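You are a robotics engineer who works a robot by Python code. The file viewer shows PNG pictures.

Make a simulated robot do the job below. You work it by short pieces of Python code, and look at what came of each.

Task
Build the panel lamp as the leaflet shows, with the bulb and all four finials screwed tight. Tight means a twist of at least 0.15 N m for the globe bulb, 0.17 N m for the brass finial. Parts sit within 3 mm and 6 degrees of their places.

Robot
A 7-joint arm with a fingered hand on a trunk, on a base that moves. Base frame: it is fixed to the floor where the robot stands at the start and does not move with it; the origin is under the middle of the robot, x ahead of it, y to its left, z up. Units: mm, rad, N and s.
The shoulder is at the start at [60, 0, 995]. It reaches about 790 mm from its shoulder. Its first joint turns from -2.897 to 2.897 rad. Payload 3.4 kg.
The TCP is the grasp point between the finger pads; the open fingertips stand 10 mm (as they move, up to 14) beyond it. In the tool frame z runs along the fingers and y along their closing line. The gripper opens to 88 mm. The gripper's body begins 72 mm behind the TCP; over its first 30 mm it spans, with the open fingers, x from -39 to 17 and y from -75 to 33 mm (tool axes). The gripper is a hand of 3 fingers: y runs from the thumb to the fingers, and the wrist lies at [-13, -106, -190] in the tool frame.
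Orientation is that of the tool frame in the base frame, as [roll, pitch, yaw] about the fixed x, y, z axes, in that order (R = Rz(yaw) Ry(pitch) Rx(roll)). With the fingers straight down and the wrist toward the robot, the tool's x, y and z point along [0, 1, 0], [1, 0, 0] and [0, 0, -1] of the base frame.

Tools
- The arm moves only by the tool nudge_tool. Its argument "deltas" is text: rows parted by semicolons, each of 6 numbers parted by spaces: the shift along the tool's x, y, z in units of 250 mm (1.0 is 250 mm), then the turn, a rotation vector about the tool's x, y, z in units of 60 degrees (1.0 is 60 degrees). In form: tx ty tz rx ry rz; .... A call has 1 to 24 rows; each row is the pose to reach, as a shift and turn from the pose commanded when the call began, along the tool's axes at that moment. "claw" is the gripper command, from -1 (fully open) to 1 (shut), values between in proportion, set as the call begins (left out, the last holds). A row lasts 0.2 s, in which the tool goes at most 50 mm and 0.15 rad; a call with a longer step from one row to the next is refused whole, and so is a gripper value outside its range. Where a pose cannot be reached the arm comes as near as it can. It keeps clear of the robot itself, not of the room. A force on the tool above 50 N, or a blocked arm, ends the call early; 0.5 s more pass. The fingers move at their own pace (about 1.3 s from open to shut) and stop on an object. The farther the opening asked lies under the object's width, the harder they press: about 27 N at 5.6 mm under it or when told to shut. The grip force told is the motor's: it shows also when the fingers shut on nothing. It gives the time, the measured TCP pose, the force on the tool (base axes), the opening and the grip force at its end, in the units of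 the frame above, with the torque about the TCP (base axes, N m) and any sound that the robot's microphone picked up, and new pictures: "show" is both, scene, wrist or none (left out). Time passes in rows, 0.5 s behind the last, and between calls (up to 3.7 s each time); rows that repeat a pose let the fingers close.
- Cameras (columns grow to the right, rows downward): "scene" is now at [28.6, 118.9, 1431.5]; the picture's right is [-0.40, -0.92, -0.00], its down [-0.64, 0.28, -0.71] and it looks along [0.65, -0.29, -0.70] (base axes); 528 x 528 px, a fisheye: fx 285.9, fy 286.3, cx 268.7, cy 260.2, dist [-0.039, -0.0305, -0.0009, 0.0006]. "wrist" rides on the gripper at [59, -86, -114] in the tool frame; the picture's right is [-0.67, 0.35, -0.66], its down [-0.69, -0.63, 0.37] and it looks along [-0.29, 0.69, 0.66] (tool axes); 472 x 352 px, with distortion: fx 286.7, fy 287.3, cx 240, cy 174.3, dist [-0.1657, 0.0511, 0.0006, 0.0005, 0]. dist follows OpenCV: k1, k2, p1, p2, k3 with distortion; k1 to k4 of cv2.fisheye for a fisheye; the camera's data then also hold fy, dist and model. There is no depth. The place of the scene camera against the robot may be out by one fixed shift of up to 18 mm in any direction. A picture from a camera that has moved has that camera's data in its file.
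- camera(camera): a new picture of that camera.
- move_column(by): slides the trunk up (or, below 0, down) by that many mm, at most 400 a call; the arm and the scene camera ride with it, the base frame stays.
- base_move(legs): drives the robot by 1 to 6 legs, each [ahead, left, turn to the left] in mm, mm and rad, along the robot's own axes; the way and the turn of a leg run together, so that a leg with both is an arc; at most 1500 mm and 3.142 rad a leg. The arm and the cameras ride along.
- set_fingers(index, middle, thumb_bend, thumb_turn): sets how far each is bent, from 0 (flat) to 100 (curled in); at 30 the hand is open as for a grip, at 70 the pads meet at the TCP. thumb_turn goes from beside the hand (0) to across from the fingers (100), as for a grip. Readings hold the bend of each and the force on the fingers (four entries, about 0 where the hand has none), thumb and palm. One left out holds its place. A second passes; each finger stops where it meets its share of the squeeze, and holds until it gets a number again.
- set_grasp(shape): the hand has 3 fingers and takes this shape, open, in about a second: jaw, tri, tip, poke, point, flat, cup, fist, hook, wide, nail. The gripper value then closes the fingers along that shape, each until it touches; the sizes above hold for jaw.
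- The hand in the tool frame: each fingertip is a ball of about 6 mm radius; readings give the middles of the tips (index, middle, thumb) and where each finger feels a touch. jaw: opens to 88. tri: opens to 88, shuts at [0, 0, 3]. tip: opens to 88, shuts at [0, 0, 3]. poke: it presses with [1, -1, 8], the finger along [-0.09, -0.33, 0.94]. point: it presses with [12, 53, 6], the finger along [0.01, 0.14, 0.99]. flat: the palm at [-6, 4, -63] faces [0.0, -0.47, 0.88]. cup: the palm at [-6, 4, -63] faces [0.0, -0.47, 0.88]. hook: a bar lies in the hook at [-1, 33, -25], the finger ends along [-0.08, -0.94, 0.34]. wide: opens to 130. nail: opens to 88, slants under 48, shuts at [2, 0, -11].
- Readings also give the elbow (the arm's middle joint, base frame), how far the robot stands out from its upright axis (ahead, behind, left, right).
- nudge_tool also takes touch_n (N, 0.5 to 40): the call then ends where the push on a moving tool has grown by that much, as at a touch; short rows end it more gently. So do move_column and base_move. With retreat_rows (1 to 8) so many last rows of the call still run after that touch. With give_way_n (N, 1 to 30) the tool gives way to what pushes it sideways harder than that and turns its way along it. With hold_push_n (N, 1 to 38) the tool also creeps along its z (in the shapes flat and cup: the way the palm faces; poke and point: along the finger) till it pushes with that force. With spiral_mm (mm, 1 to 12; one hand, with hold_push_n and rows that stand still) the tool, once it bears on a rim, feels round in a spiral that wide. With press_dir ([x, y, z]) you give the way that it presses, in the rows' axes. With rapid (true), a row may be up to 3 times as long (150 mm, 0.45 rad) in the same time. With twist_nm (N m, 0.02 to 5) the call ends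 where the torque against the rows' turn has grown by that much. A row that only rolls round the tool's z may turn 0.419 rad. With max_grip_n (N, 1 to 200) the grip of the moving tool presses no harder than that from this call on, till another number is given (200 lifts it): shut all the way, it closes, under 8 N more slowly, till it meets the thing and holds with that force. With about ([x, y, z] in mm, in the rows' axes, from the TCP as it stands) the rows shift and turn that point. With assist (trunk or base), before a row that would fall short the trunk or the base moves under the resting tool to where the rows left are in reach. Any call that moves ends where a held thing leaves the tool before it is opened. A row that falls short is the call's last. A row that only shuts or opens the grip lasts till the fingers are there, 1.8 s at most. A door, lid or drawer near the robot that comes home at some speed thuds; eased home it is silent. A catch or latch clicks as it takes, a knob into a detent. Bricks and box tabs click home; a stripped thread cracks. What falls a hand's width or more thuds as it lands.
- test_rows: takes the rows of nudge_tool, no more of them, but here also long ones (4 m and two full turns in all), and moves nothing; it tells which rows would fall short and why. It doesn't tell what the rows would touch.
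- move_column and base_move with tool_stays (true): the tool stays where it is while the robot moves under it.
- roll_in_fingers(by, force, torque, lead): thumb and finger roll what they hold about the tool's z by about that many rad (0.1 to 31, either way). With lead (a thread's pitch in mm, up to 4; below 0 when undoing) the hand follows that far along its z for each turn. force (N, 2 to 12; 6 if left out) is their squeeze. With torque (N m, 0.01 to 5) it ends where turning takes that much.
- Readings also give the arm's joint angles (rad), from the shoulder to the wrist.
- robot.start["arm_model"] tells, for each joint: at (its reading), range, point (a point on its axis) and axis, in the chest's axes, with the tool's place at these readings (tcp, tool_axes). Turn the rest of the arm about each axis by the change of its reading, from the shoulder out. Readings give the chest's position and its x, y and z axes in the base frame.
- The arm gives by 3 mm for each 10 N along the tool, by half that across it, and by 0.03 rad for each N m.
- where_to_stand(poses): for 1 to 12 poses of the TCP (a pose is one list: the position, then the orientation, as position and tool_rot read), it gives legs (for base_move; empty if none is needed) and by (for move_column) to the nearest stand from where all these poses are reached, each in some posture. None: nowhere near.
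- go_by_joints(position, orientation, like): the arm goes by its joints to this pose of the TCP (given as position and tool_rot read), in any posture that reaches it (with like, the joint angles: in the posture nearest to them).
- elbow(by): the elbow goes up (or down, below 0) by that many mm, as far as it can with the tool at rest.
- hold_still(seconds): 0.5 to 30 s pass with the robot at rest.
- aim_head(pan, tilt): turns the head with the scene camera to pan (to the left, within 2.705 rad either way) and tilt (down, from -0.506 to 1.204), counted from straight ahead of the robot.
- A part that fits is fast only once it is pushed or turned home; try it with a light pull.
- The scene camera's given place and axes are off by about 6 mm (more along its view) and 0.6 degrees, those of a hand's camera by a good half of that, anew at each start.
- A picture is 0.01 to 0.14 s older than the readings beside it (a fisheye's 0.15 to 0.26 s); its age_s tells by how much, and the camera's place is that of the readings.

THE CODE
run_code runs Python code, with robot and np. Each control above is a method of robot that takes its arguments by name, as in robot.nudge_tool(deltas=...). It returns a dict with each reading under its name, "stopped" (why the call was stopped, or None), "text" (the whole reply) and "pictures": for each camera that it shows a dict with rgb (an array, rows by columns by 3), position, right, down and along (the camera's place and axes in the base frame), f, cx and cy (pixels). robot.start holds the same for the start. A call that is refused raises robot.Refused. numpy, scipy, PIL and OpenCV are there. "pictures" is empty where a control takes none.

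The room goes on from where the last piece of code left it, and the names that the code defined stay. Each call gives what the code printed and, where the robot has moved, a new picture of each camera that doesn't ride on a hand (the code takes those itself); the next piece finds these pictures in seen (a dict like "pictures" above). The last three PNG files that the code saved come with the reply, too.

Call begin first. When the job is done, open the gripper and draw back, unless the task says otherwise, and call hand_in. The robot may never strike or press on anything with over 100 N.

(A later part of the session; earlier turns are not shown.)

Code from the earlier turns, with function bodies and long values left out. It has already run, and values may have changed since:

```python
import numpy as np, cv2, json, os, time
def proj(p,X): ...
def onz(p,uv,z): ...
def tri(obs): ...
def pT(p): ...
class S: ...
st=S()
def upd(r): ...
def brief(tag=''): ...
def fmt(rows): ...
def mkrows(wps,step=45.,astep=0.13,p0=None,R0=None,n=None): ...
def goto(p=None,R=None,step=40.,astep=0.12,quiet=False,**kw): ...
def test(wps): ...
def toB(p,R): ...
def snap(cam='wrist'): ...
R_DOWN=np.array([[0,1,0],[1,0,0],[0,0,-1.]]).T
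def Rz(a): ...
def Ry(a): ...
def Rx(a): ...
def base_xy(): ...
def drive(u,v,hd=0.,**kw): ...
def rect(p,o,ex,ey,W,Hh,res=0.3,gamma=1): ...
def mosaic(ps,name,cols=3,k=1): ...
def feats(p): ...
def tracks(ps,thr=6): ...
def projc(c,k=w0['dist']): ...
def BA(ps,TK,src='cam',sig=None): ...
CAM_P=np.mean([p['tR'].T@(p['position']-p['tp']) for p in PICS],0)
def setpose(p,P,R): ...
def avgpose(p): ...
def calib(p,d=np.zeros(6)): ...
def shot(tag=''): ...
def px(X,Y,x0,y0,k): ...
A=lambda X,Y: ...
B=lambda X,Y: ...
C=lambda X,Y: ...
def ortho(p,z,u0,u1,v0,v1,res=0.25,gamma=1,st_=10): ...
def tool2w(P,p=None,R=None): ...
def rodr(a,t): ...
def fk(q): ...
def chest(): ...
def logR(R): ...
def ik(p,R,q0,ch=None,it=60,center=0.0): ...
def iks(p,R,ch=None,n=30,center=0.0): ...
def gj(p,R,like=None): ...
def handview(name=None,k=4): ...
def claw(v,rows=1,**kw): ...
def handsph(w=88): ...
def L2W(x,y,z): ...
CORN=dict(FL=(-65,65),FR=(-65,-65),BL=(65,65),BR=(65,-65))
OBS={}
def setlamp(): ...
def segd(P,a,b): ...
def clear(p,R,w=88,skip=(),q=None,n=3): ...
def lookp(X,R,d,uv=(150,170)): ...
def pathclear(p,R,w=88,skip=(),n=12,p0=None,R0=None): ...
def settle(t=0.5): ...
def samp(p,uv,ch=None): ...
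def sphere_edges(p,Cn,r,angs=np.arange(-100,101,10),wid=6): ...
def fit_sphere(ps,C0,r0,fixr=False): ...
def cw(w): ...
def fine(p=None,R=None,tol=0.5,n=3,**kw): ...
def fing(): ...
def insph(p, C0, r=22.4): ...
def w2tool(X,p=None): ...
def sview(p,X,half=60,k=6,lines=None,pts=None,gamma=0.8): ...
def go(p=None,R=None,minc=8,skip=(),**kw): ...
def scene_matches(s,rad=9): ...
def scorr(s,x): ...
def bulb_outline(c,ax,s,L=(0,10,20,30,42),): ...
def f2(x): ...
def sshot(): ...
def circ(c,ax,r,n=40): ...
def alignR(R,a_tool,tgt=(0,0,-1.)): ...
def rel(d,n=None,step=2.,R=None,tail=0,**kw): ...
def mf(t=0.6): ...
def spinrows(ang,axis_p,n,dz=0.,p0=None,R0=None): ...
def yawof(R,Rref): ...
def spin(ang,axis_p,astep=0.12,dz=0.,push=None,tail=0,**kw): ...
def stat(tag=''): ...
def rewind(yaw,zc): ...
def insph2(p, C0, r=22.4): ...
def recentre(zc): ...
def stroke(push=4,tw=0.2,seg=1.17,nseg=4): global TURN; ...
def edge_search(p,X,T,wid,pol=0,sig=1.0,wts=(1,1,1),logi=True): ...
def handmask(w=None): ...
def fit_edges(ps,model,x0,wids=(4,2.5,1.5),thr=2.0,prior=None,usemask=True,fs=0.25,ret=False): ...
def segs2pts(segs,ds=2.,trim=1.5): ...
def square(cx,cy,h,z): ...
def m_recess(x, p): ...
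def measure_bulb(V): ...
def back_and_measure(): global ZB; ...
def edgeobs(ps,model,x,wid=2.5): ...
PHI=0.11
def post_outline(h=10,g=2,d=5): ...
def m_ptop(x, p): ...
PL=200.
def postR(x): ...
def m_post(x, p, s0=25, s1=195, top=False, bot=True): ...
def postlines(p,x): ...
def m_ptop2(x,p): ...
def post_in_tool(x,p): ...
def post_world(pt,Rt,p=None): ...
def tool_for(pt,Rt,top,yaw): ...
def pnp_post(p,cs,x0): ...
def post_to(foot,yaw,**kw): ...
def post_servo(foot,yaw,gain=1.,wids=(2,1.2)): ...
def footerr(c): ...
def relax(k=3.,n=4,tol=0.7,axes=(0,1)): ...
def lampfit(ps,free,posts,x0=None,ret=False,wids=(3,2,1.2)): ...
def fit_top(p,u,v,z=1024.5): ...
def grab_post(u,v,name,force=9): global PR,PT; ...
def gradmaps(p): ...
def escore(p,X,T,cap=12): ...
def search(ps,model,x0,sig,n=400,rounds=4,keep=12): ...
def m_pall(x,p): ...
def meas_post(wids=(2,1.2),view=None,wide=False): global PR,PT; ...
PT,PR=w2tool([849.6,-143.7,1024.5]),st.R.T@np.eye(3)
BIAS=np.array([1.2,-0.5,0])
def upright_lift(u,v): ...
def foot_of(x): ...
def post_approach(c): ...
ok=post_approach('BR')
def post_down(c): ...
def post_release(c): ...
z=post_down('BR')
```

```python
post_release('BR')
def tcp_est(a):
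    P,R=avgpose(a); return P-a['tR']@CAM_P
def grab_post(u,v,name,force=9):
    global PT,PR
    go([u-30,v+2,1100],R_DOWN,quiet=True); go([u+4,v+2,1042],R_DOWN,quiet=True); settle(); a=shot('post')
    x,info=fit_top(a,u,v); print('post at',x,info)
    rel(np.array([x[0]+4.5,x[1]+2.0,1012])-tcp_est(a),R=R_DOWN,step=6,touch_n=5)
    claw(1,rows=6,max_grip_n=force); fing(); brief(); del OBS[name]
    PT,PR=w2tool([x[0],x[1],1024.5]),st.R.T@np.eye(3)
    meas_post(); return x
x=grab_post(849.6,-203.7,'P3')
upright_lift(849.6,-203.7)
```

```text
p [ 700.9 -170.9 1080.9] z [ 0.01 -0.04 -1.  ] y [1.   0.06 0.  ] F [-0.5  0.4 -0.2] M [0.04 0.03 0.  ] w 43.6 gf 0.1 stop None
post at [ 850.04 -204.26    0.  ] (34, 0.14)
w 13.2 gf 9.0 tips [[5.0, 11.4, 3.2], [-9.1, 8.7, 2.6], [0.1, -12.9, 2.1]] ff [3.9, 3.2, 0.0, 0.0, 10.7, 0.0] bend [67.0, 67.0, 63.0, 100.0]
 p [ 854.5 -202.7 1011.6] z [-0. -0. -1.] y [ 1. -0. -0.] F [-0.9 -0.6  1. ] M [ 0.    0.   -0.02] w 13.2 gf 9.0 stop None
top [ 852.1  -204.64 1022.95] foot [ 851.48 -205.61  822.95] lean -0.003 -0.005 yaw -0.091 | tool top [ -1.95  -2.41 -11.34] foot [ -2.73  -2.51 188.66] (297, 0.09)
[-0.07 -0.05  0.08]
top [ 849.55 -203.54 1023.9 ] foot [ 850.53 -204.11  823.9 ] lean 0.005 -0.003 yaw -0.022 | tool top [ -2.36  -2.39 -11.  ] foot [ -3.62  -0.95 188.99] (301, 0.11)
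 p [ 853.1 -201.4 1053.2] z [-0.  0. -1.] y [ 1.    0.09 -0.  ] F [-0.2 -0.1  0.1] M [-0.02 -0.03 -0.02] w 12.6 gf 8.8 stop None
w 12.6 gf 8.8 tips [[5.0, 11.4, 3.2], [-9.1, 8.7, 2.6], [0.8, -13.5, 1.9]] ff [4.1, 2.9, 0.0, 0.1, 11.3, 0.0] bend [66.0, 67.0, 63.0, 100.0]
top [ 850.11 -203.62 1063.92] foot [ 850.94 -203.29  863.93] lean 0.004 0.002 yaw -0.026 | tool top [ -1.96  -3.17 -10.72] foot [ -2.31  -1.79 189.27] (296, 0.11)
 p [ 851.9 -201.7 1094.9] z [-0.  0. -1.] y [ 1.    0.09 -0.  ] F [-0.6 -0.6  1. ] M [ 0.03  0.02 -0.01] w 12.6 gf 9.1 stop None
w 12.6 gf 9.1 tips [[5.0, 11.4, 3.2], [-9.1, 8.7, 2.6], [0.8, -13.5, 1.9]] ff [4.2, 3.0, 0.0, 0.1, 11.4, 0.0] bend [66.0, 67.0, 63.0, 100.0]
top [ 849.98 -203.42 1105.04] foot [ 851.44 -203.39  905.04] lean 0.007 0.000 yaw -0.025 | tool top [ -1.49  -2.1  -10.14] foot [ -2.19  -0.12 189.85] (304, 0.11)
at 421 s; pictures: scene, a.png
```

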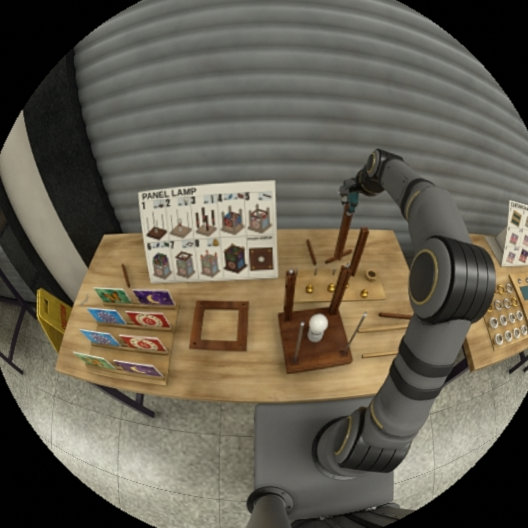

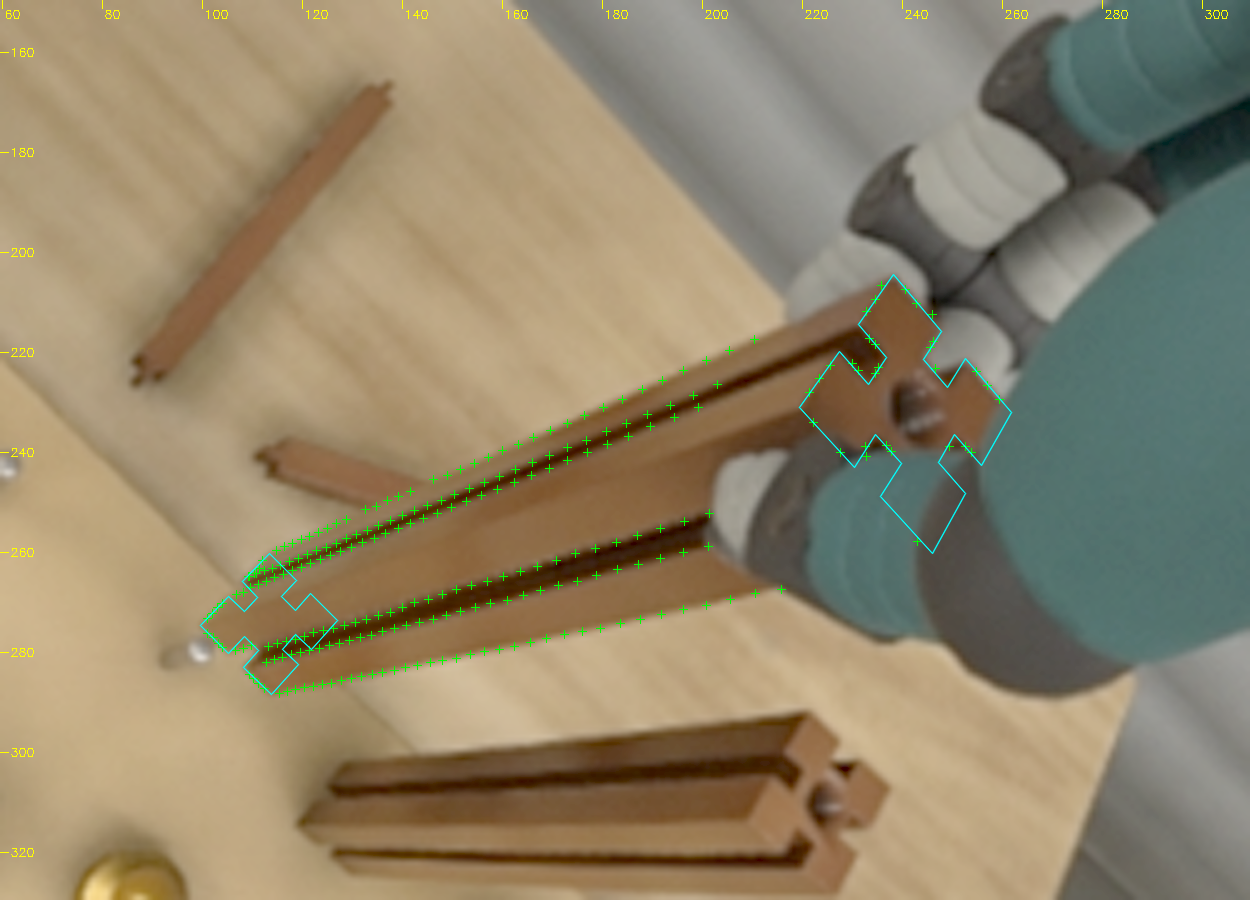

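```python
for ub in (248,170):
    for z in (1285,1032):
        q,e,pts=ik(L2W(-65,65,z),Rz(PHI)@R_DOWN,st.q,ch=[ub,-153,1105],center=0.3); print(ub,z,q,round(e,4),pts[3])
post_to([790,-200,1095],PHI/2,step=20,quiet=True)
post_to([720,-150,1095],PHI,step=20,quiet=True)
drive(170,-130)
def post_approach(c):
    tgt=L2W(*CORN[c],0)+BIAS
    post_to(tgt+[0,0,1095],PHI,step=20,quiet=True); settle()
    post_servo(tgt+[0,0,1075],PHI)
    for i,(z,g) in enumerate(((1068,1),(1064,.8),(1062,.6),(1061,.6),(1061,.6),(1061,.6))):
        p,x=meas_post(); f=foot_of(x); e=(f-tgt)[:2]; print('  err',e)
        if np.linalg.norm(e)>2: g=0.9
        rel(np.r_[-e*g,z-f[2]],step=2.5,tail=1)
        if i>=2 and np.linalg.norm(e)<1.3: break
    r=rel([0,0,-18],step=1,touch_n=2.5); brief()
    p,x=meas_post(); f=foot_of(x); print('foot z',f[2],'err',(f-tgt)[:2]); return f[2]<1050 and np.linalg.norm((f-tgt)[:2])<3
ok=post_approach('FL'); print(ok)
if ok: z=post_down('FL'); print(z)
```

```text
248 1285 [ 0.28 -0.7   0.31  1.85  0.26  1.32 -0.06] 0.0 [ 174.54 -103.19 1325.21]
248 1032 [ 0.12 -0.83  0.46  2.56  0.4   0.56 -0.07] 0.3216 [ 141.76 -117.59 1304.57]
170 1285 [ 0.29 -0.42  0.38  1.68  0.16  1.21 -0.01] 0.0 [ 161.26 -118.93 1356.14]
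170 1032 [ 0.25 -0.38  0.49  2.48  0.21  0.36 -0.  ] 0.0 [ 169.85 -121.3  1358.68]
base [ 170.76 -126.54   -0.  ] None
top [ 553.37  -59.65 1295.5 ] foot [ 551.52  -57.7  1095.51] lean -0.009 0.010 yaw 0.133 | tool top [ -1.66  -2.24 -11.07] foot [  0.26  -0.68 188.92] (297, 0.14)
top [ 552.95  -60.67 1275.54] foot [ 553.59  -60.07 1075.54] lean 0.003 0.003 yaw 0.112 | tool top [ -1.83  -2.24 -10.72] foot [  0.42  -0.98 189.26] (301, 0.15)
  err [0.23 0.26]
top [ 553.4   -60.01 1267.38] foot [ 555.72  -59.69 1067.4 ] lean 0.012 0.002 yaw 0.092 | tool top [ -2.37  -2.61 -11.25] foot [ -0.73   0.64 188.72] (294, 0.14)
  err [2.36 0.64]
top [ 551.39  -60.4  1263.5 ] foot [ 553.62  -59.89 1063.51] lean 0.011 0.003 yaw 0.094 | tool top [ -1.29  -1.8  -10.98] foot [  0.56   1.4  188.98] (296, 0.15)
  err [0.26 0.44]
 p [ 553.6  -58.8 1233.9] z [-0.   -0.01 -1.  ] y [ 0.98  0.2  -0.  ] F [-0.8  1.  -0.4] M [ 0.    0.02 -0.02] w 10.7 gf 8.9 stop None
top [ 551.47  -61.45 1243.66] foot [ 553.6   -60.59 1043.67] lean 0.011 0.004 yaw 0.113 | tool top [-2.26 -2.64 -9.73] foot [ -0.05   0.14 190.24] (293, 0.13)
foot z 1043.6687404581774 err [ 0.24 -0.26]
True
top [ 551.64  -61.5  1243.49] foot [ 553.67  -60.61 1043.5 ] lean 0.010 0.004 yaw 0.116 | tool top [-2.33 -2.48 -9.56] foot [ -0.08   0.2  190.41] (292, 0.12)
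 p [ 555.   -57.1 1191. ] z [-0.   -0.01 -1.  ] y [ 0.98  0.2  -0.01] F [ 0.2 -0.4  0.7] M [-0.01 -0.01  0.01] w 10.6 gf 9.0 stop None
top [ 553.41  -60.23 1200.99] foot [ 553.73  -61.07 1000.99] lean 0.002 -0.004 yaw 0.109 | tool top [-2.84 -2.19 -9.95] foot [ -1.52  -0.72 190.04] (295, 0.14)
 p [ 553.8  -58.9 1138.6] z [-0.   -0.01 -1.  ] y [ 0.98  0.2  -0.01] F [-0.8  0.4  0.3] M [0.04 0.02 0.01] w 10.6 gf 9.0 stop None
top [ 552.93  -61.56 1148.9 ] foot [553.47 -61.13 948.9 ] lean 0.003 0.002 yaw 0.107 | tool top [ -2.53  -1.49 -10.26] foot [ -0.22   0.45 189.71] (298, 0.15)
 p [ 553.9  -58.3 1090.3] z [-0.   -0.01 -1.  ] y [ 0.98  0.2  -0.01] F [ 0.3 -0.1 -0.7] M [-0.   -0.02  0.  ] w 12.2 gf 8.9 stop None
top [ 553.08  -60.74 1101.09] foot [553.73 -60.21 901.1 ] lean 0.003 0.003 yaw 0.104 | tool top [ -2.32  -1.38 -10.76] foot [  0.27   0.68 189.21] (294, 0.12)
 p [ 553.2  -58.4 1047.6] z [-0.   -0.01 -1.  ] y [ 0.98  0.21 -0.01] F [ 0.4 -1.1 -0.9] M [ 0.   -0.01  0.01] w 12.6 gf 8.8 stop None
relaxed [ 0.03  0.05 -0.68] [ 553.51  -58.61 1047.3 ]
top [ 552.32  -60.17 1057.73] foot [553.08 -59.66 857.73] lean 0.004 0.003 yaw 0.109 | tool top [ -1.4   -1.53 -10.41] foot [  1.15   0.05 189.57] (299, 0.14)
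 p [ 556.   -58.3 1032.7] z [-0.   -0.01 -1.  ] y [ 0.98  0.21 -0.  ] F [ 0.  -0.3  0.9] M [-0.    0.01  0.04] w 12.8 gf 9.3 stop stopped in row 18: the force on the tool changed by as much as was asked; the commanded pose now lies on the row's line, as far along as the tool got
top [ 553.99  -60.29 1044.56] foot [554.77 -60.02 844.56] lean 0.004 0.001 yaw 0.111 | tool top [ -1.63  -2.41 -11.83] foot [  0.67  -0.87 188.15] (293, 0.17)
1044.560591407245
at 456 s; pictures: scene, a.png
```

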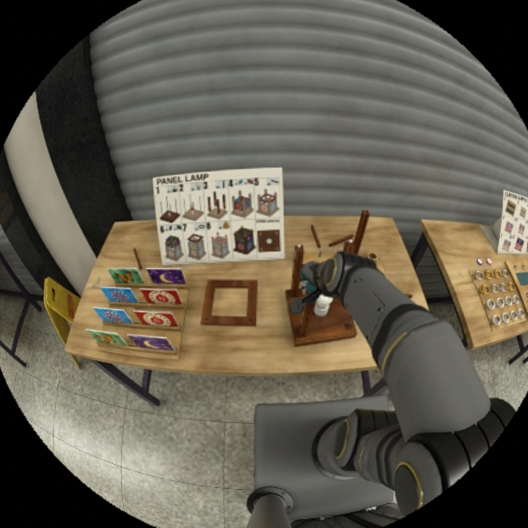

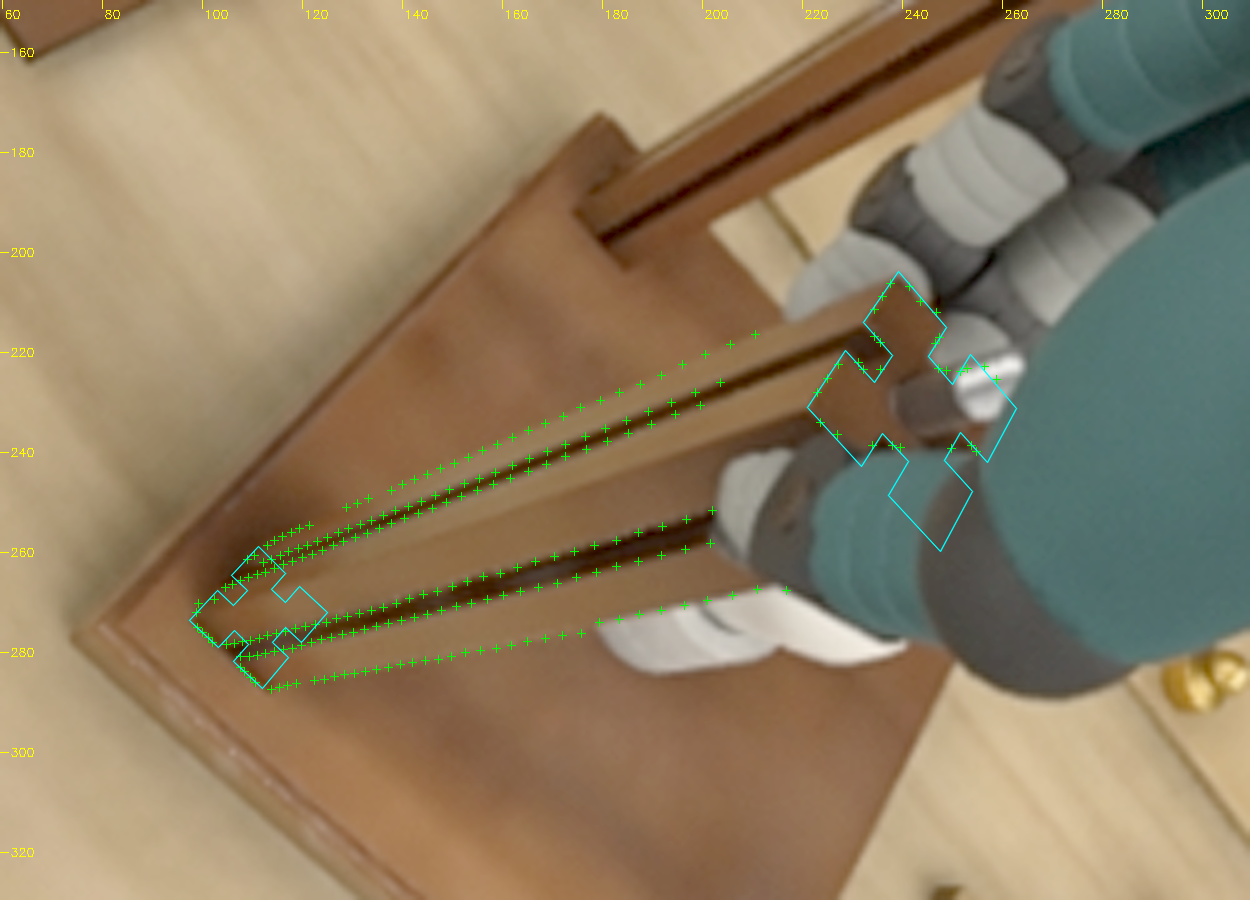

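```python
post_release('FL')
go([640,-170,1150],R_DOWN,quiet=True)
drive(248,-155)
x=grab_post(849.8,-263.9,'P4')
upright_lift(x[0],x[1])
```

```text
p [ 554.3  -58.6 1083.4] z [-0.   -0.01 -1.  ] y [ 0.98  0.21 -0.01] F [-0.4 -0.2  0.3] M [0.02 0.04 0.01] w 45.1 gf 0.2 stop None
base [ 247.24 -154.2    -0.  ] None
goto err 3.2 0.005 p [ 819.  -259.8 1097.7] z [-0.  0. -1.] y [ 1. -0. -0.] F [ 0.1  0.3 -0.4] M [-0.02  0.02  0.01] w 45.1 gf 0.0 stop None
post at [ 850.79 -264.21    0.01] (38, 0.2)
w 12.4 gf 9.2 tips [[5.2, 9.2, 2.3], [-9.0, 9.2, 3.9], [-0.2, -15.4, 2.7]] ff [4.7, 2.4, 0.0, 0.0, 10.3, 0.0] bend [68.0, 68.0, 61.0, 100.0]
 p [ 855.2 -263.9 1012.4] z [-0.  0. -1.] y [ 1.    0.01 -0.  ] F [-0.1 -0.   0.4] M [-0.02 -0.01 -0.02] w 12.4 gf 9.2 stop None
top [ 851.59 -265.08 1023.24] foot [ 851.06 -265.24  823.24] lean -0.003 -0.001 yaw -0.003 | tool top [ -1.14  -3.66 -10.84] foot [ -1.69  -4.08 189.16] (313, 0.12)
[-0.14 -0.07 -0.09]
top [ 852.04 -263.21 1024.59] foot [ 851.17 -264.    824.6 ] lean -0.004 -0.004 yaw -0.002 | tool top [ -1.44  -2.96 -10.69] foot [ -2.62  -3.72 189.3 ] (315, 0.12)
 p [ 854.8 -261.9 1053.8] z [-0.  0. -1.] y [ 1.    0.01 -0.  ] F [ 0.   0.7 -0.3] M [-0.    0.01  0.02] w 12.4 gf 9.2 stop None
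w 12.4 gf 9.2 tips [[5.2, 9.2, 2.3], [-9.0, 9.2, 3.9], [-0.2, -15.4, 2.7]] ff [4.8, 2.4, 0.1, 0.0, 10.3, 0.0] bend [68.0, 68.0, 61.0, 100.0]
top [ 851.34 -263.6  1064.58] foot [ 850.03 -264.78  864.58] lean -0.007 -0.006 yaw -0.004 | tool top [ -1.65  -3.51 -10.78] foot [ -3.22  -4.72 189.21] (314, 0.12)
 p [ 854.1 -261.8 1093.1] z [-0.  0. -1.] y [ 1.    0.01 -0.  ] F [-0.1  0.5 -0.4] M [-0.01  0.01  0.02] w 12.3 gf 8.6 stop None
w 12.3 gf 8.6 tips [[5.2, 9.2, 2.3], [-9.0, 9.2, 3.9], [-0.2, -15.4, 2.7]] ff [5.0, 2.4, 0.1, 0.0, 10.6, 0.1] bend [68.0, 68.0, 62.0, 100.0]
top [ 851.11 -263.8  1103.21] foot [ 849.4  -265.1   903.22] lean -0.009 -0.007 yaw -0.004 | tool top [ -1.99  -3.04 -10.11] foot [ -3.69  -4.64 189.87] (312, 0.12)
at 477 s; pictures: scene, a.png
```

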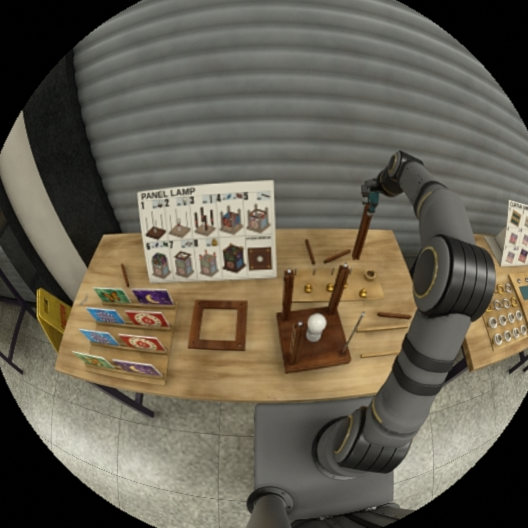

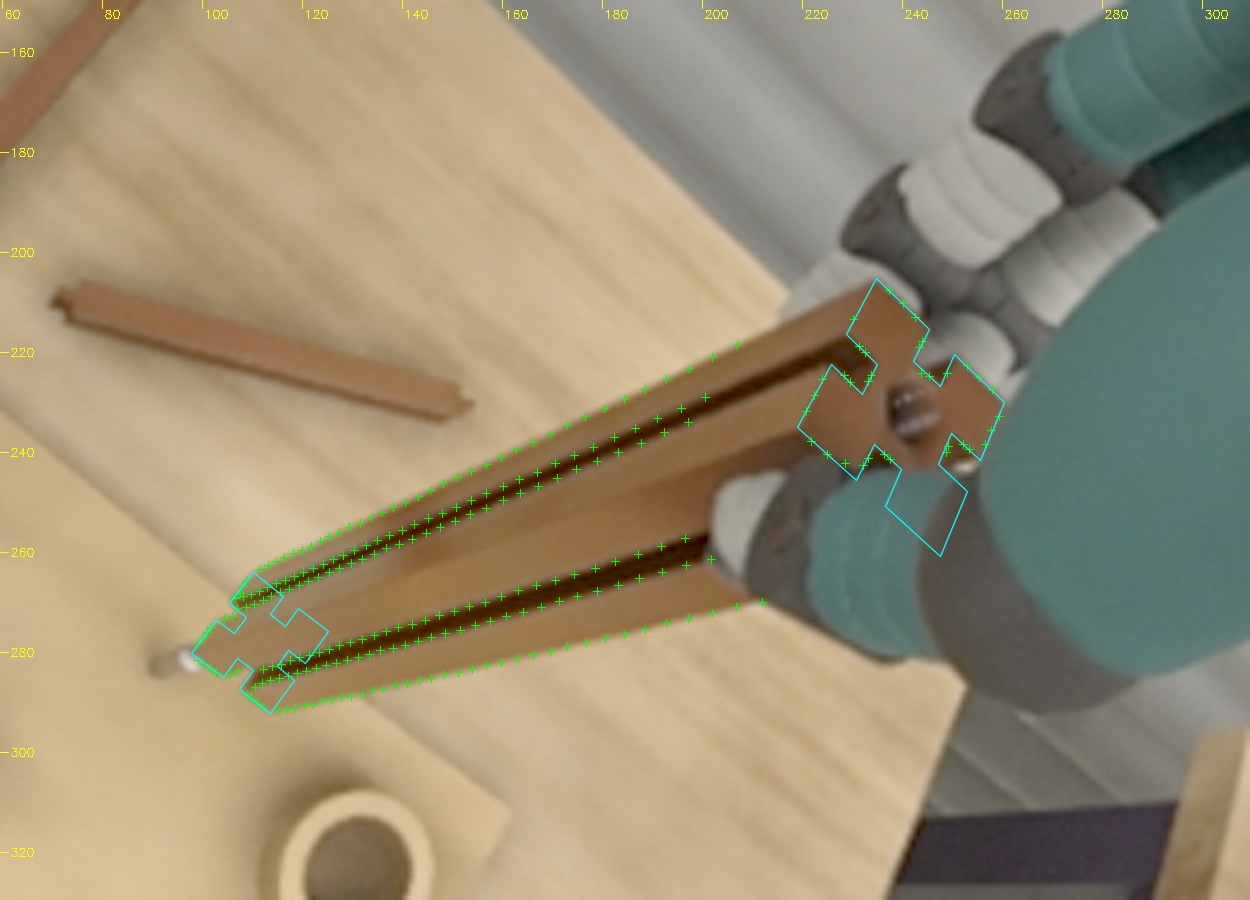

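```python
post_to([785,-255,1095],PHI/2,step=20,quiet=True)
post_to([720,-230,1095],PHI,step=20,quiet=True)
drive(170,-130)
ok=post_approach('FR'); print(ok)
if ok: z=post_down('FR'); print(z)
```

```text
base [ 167.78 -131.36   -0.  ] None
top [ 567.83 -188.46 1294.63] foot [ 563.12 -186.11 1094.7 ] lean -0.024 0.012 yaw 0.111 | tool top [ -1.36  -2.89 -10.16] foot [ -0.67  -8.21 189.77] (312, 0.13)
top [ 566.79 -191.01 1276.37] foot [ 571.04 -188.69 1076.43] lean 0.021 0.012 yaw 0.134 | tool top [ -3.47  -3.55 -10.87] foot [ -1.07  -4.98 189.11] (304, 0.13)
  err [3.41 0.85]
top [ 563.67 -191.35 1267.55] foot [ 567.82 -188.56 1067.61] lean 0.021 0.014 yaw 0.137 | tool top [ -1.77  -3.75 -10.26] foot [  1.11  -5.22 189.72] (295, 0.14)
  err [0.19 0.98]
top [ 563.99 -191.25 1263.75] foot [ 567.64 -188.62 1063.8 ] lean 0.018 0.013 yaw 0.134 | tool top [-2.11 -3.02 -9.93] foot [  0.67  -4.61 190.05] (293, 0.13)
  err [0.01 0.93]
 p [ 567.4 -190.7 1233.2] z [ 0.03  0.   -1.  ] y [0.99 0.12 0.03] F [ 0.5  0.8 -0.5] M [ 0.   -0.01 -0.02] w 11.9 gf 9.0 stop None
top [ 564.22 -193.41 1243.38] foot [ 568.3  -191.04 1043.44] lean 0.020 0.012 yaw 0.114 | tool top [ -2.35  -3.16 -10.27] foot [  0.13  -4.75 189.71] (299, 0.14)
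foot z 1043.437240299185 err [ 0.67 -1.5 ]
True
top [ 564.24 -193.43 1243.36] foot [ 568.29 -191.04 1043.42] lean 0.020 0.012 yaw 0.114 | tool top [ -2.36  -3.13 -10.25] foot [  0.13  -4.75 189.73] (298, 0.14)
 p [ 569.8 -187.5 1189.8] z [ 0.03  0.   -1.  ] y [0.99 0.12 0.03] F [ 0.3  0.3 -0.1] M [-0.03 -0.    0.01] w 11.8 gf 9.4 stop None
top [ 566.61 -190.43 1200.17] foot [ 569.85 -189.85 1000.2 ] lean 0.016 0.003 yaw 0.111 | tool top [ -2.55  -3.25 -10.46] foot [ -1.75  -5.88 189.52] (305, 0.12)
 p [ 570.6 -186.7 1138.9] z [ 0.03  0.   -1.  ] y [0.99 0.12 0.03] F [ 0.2 -0.4 -0.4] M [-0.01  0.02  0.  ] w 11.3 gf 9.4 stop None
top [ 568.27 -188.99 1149.21] foot [ 570.23 -190.52  949.23] lean 0.010 -0.008 yaw 0.108 | tool top [ -2.07  -2.26 -10.38] foot [ -3.21  -6.41 189.58] (304, 0.11)
 p [ 571.  -187.9 1090.3] z [ 0.03  0.   -1.  ] y [0.99 0.12 0.03] F [ 0.2 -1.1  0.9] M [-0.02 -0.01 -0.03] w 11.4 gf 9.7 stop None
top [ 568.95 -189.52 1100.72] foot [ 569.73 -190.37  900.73] lean 0.004 -0.004 yaw 0.120 | tool top [ -1.4   -1.9  -10.48] foot [ -1.73  -7.15 189.45] (315, 0.13)
 p [ 569.3 -187.5 1047.3] z [ 0.03  0.   -1.  ] y [0.99 0.11 0.03] F [ 2.6 -0.4  1. ] M [ 0.   -0.03  0.02] w 12.5 gf 8.5 stop None
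relaxed [ 0.66 -0.19 -0.19] [ 569.69 -187.14 1046.9 ]
top [ 567.65 -189.38 1057.65] foot [ 567.21 -188.83  857.65] lean -0.002 0.003 yaw 0.116 | tool top [ -2.04  -1.96 -10.8 ] foot [ -0.64  -8.25 189.09] (317, 0.12)
 p [ 570.5 -189.4 1031.8] z [ 0.03 -0.   -1.  ] y [0.99 0.11 0.03] F [ 2.5 -0.1  1.6] M [ 0.01 -0.04  0.  ] w 12.1 gf 8.8 stop stopped in row 18: the force on the tool changed by as much as was asked; the commanded pose now lies on the row's line, as far along as the tool got
top [ 568.46 -190.74 1041.76] foot [ 568.58 -190.48  841.76] lean 0.001 0.001 yaw 0.087 | tool top [ -1.15  -1.9  -10.01] foot [ -0.1   -7.67 189.9 ] (300, 0.13)
1041.7564732190106
at 512 s; pictures: scene, a.png
```

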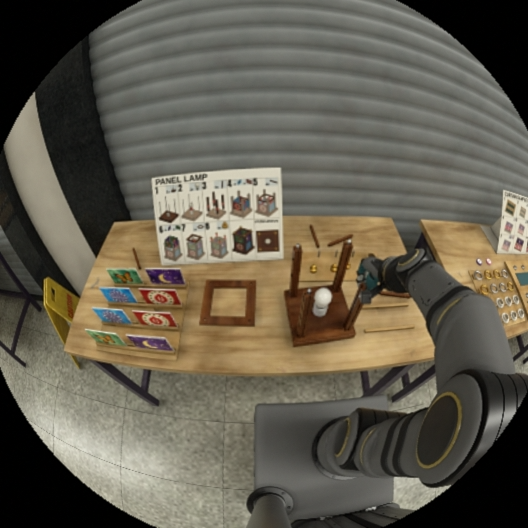

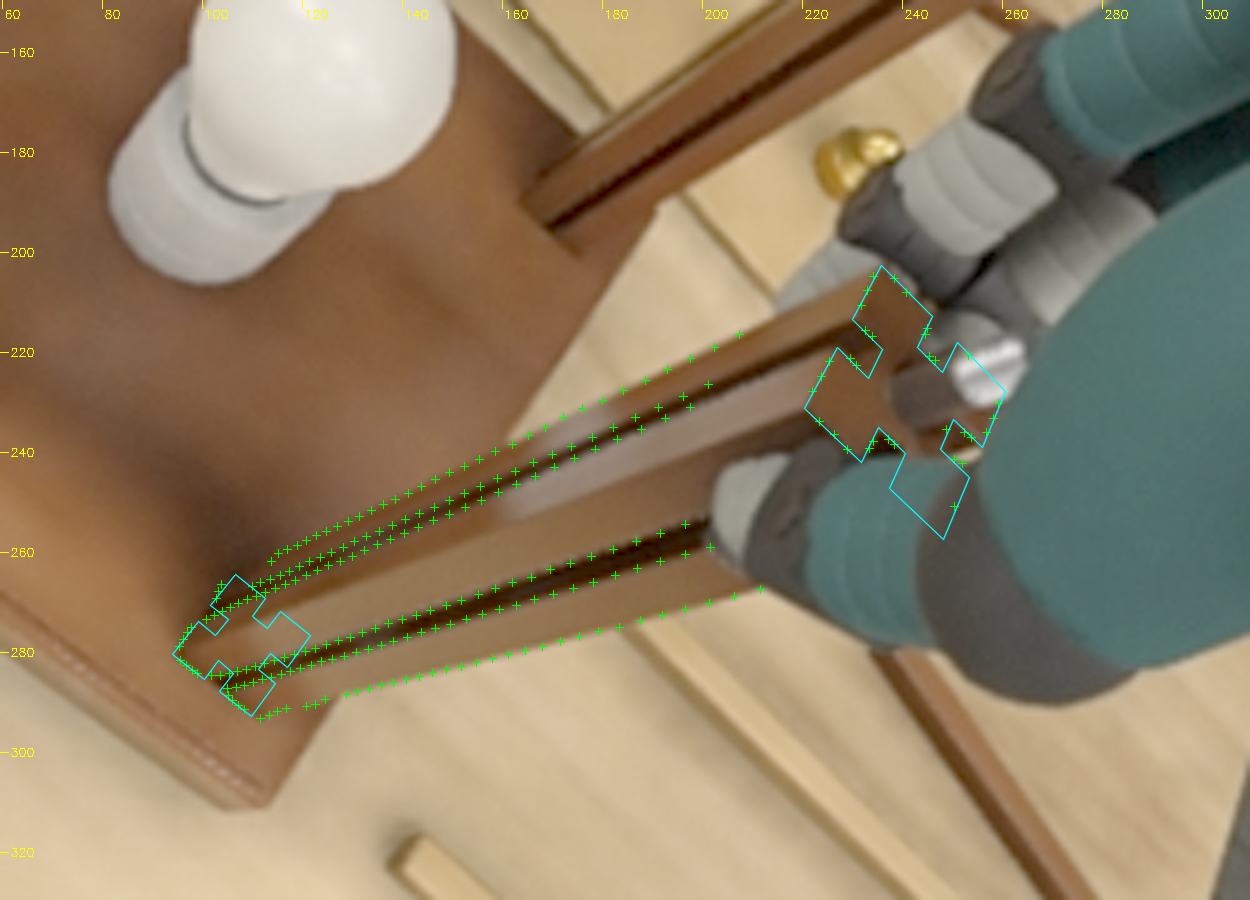

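```python
post_release('FR')
LV=[]
for P,y,pit in (([590,-170,1120],0.1,0.3),([610,-110,1120],0.7,0.45),([600,-60,1120],-0.6,0.4),([640,-150,1110],0.1,0.55)):
    go(P,Rz(y)@Ry(pit)@R_DOWN,quiet=True); settle(); LV.append(shot('lamp4'))
def fit_tops(ps,show_=True):
    out={}
    for k,(a,b) in CORN.items():
        c=L2W(a,b,1044.5)
        x,info=fit_edges(ps,lambda x,p:m_ptop(np.r_[x,10,2,4.5],p),[c[0],c[1],c[2],PHI],wids=(2.5,1.5,1.2)); out[k]=x
        if show_: print(k,x[:3],'%.3f'%x[3],'off',x[:3]-c,info)
    return out
TOPS=fit_tops(LV)
mosaic(LV,'a.png',cols=2,k=1.6)
```

```text
p [ 568.9 -187.7 1083.3] z [ 0.03 -0.   -1.  ] y [0.99 0.11 0.03] F [0.6 0.1 0.8] M [-0.03  0.01  0.01] w 44.1 gf 0.1 stop None
FL [ 552.26  -60.97 1046.78] 0.152 off [ 0.1  -1.14  2.28] (94, 0.44)
FR [ 565.81 -189.46 1044.89] 0.116 off [-0.61 -0.42  0.39] (69, 0.17)
BL [ 681.49  -46.38 1044.93] 0.117 off [ 0.12 -0.83  0.43] (147, 0.25)
BR [ 697.36 -174.31 1042.55] 0.092 off [ 1.72  0.46 -1.95] (17, 0.06)
at 525 s; pictures: scene, a.png
```

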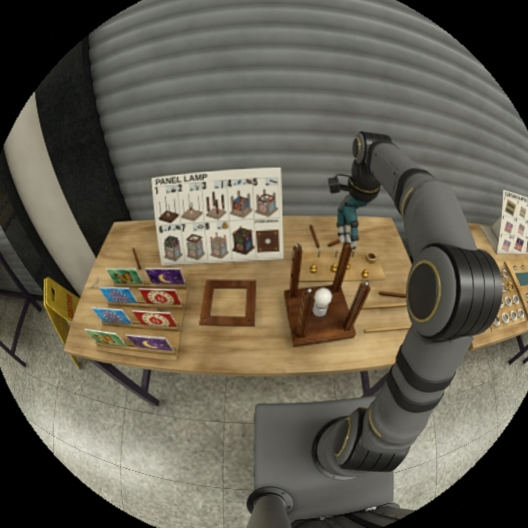

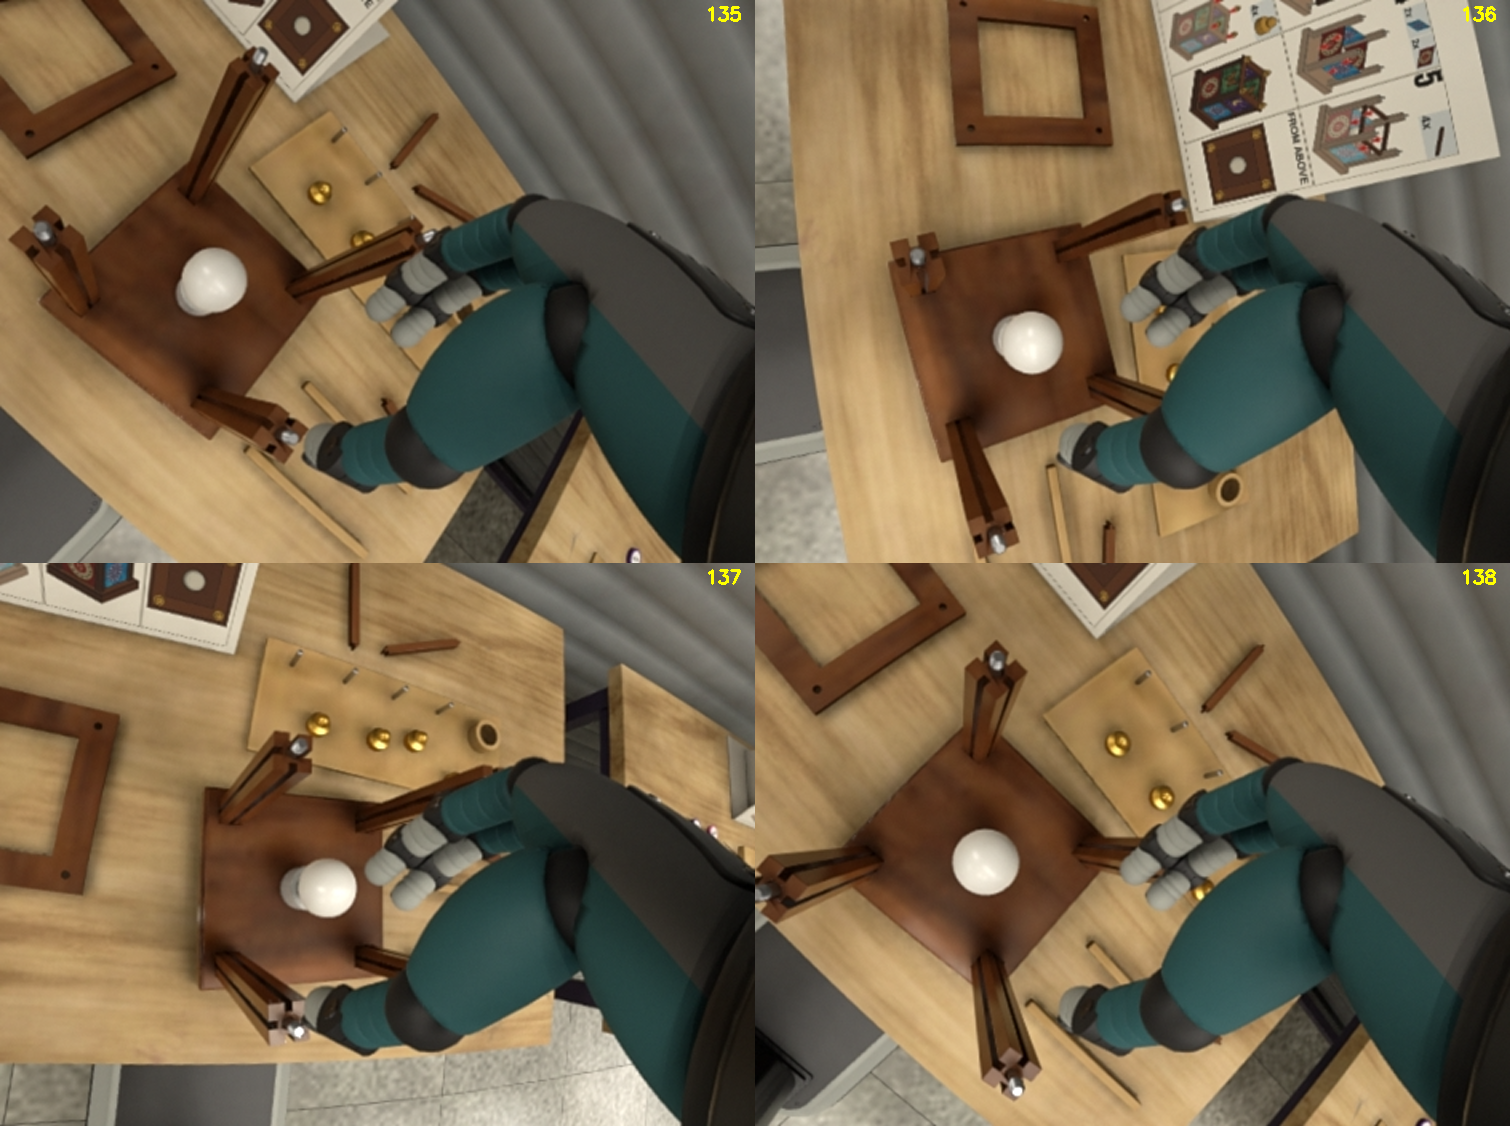

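```python
def lortho(p,cx,cy,z,h=18,res=0.14,gamma=0.6):
    c=rect(p,L2W(cx+h,cy+h,z),Rz(PHI)@[0,-1,0],Rz(PHI)@[-1,0,0],2*h,2*h,res,gamma).copy()
    o=post_outline(10,2,4.5); P=np.c_[(h-o[:,1])/res,(h-o[:,0])/res].round().astype(np.int32)
    cv2.polylines(c,[P],True,(0,255,255),1); return c
mosaic([lortho(p,*CORN[k],1044.5) for k in CORN for p in LV],'a.png',cols=4)
```

```text
at 525 s; pictures: a.png
```

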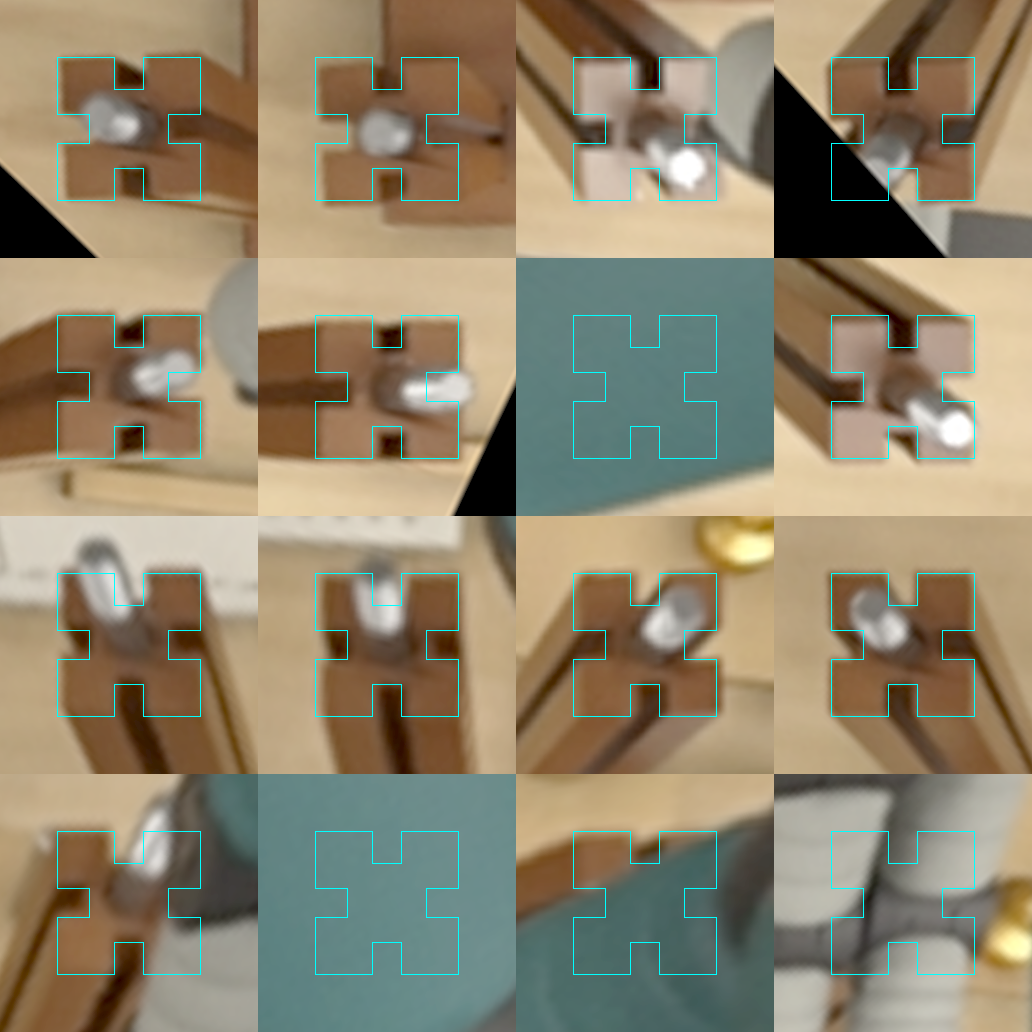

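```python
go([540,-100,1150],R_DOWN,quiet=True)
drive(150,300)
RV=[]
for P,y,pit in (([520,330,1020],0,0.1),([560,420,1020],0.5,0.3),([680,330,1030],0.3,0.45),([640,480,1020],-0.4,0.3),([470,420,960],-0.1,-0.1),([700,440,1020],0.2,0.3)):
    go(P,Rz(y)@Ry(pit)@R_DOWN,quiet=True); settle(); RV.append(shot('rack'))
mosaic(RV,'a.png',cols=2,k=1.6)
```

```text
base [148.25 293.61   0.  ] None
goto err 38.0 0.088 p [503.  433.4 973.4] z [ 0.03  0.   -1.  ] y [ 0.99 -0.15  0.03] F [ 0.1 -0.1 -1.3] M [-0.    0.03 -0.02] w 44.1 gf 0.1 stop None
Traceback (most recent call last):
  File "code72", line 6, in <module>
    go(P,Rz(y)@Ry(pit)@R_DOWN,quiet=True); settle(); RV.append(shot('rack'))
    ~~^^^^^^^^^^^^^^^^^^^^^^^^^^^^^^^^^^^
  File "code30", line 7, in go
    if not r.get('stopped') and (np.linalg.norm(st.p-p)>7 or np.linalg.norm(logR(st.R.T@R))>0.04): raise RuntimeError('fell short: '+r['text'][:400])
                                                                                                   ^^^^^^^^^^^^^^^^^^^^^^^^^^^^^^^^^^^^^^^^^^^^^^^^^^
RuntimeError: fell short: clock: 539.4
position: [630.8, 207.1, 973.4]
tool_rot: [3.109, -0.009, 1.021]
force: [0.1, -0.1, -1.3]
moment: [0.01, 0.03, -0.02]
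grip_width: 44.1
gripper_force: 0.1
shape: jaw
bend: [50.0, 50.0, 50.0, 100.0]
finger forces: [0.0, 0.0, 0.0, 0.1, 0.1, 0.1]
fingertips: [[4.3, 28.2, 3.4], [-10.2, 27.9, 3.6], [0.3, -28.6, 2.0]]
joint angles: [-0.429, -0.152, 0.213, 2.566, -1.136, 0.482, 1.787]
elbow:
at 539 s; pictures: scene
```

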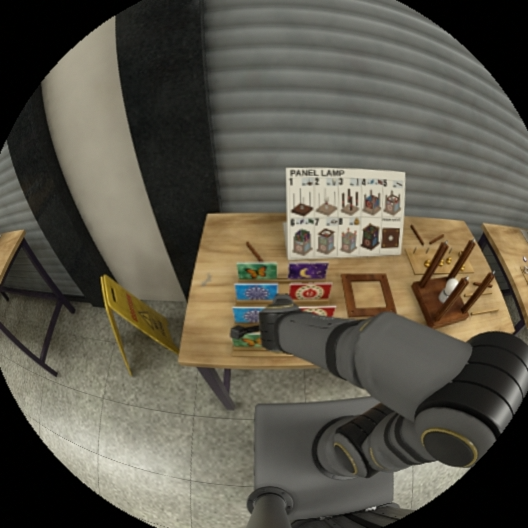

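```python
settle(); RV.append(shot('rack'))
go([700,440,1020],Rz(0.2)@Ry(0.3)@R_DOWN,quiet=True); settle(); RV.append(shot('rack'))
mosaic(RV,'a.png',cols=2,k=1.6)
```

```text
goto err 4.3 0.009 p [ 699.9  436.2 1017.9] z [-0.3  -0.06 -0.95] y [ 0.93  0.19 -0.3 ] F [-0.9  0.5 -0.2] M [0.04 0.01 0.02] w 44.1 gf 0.1 stop None
at 542 s; pictures: scene, a.png
```

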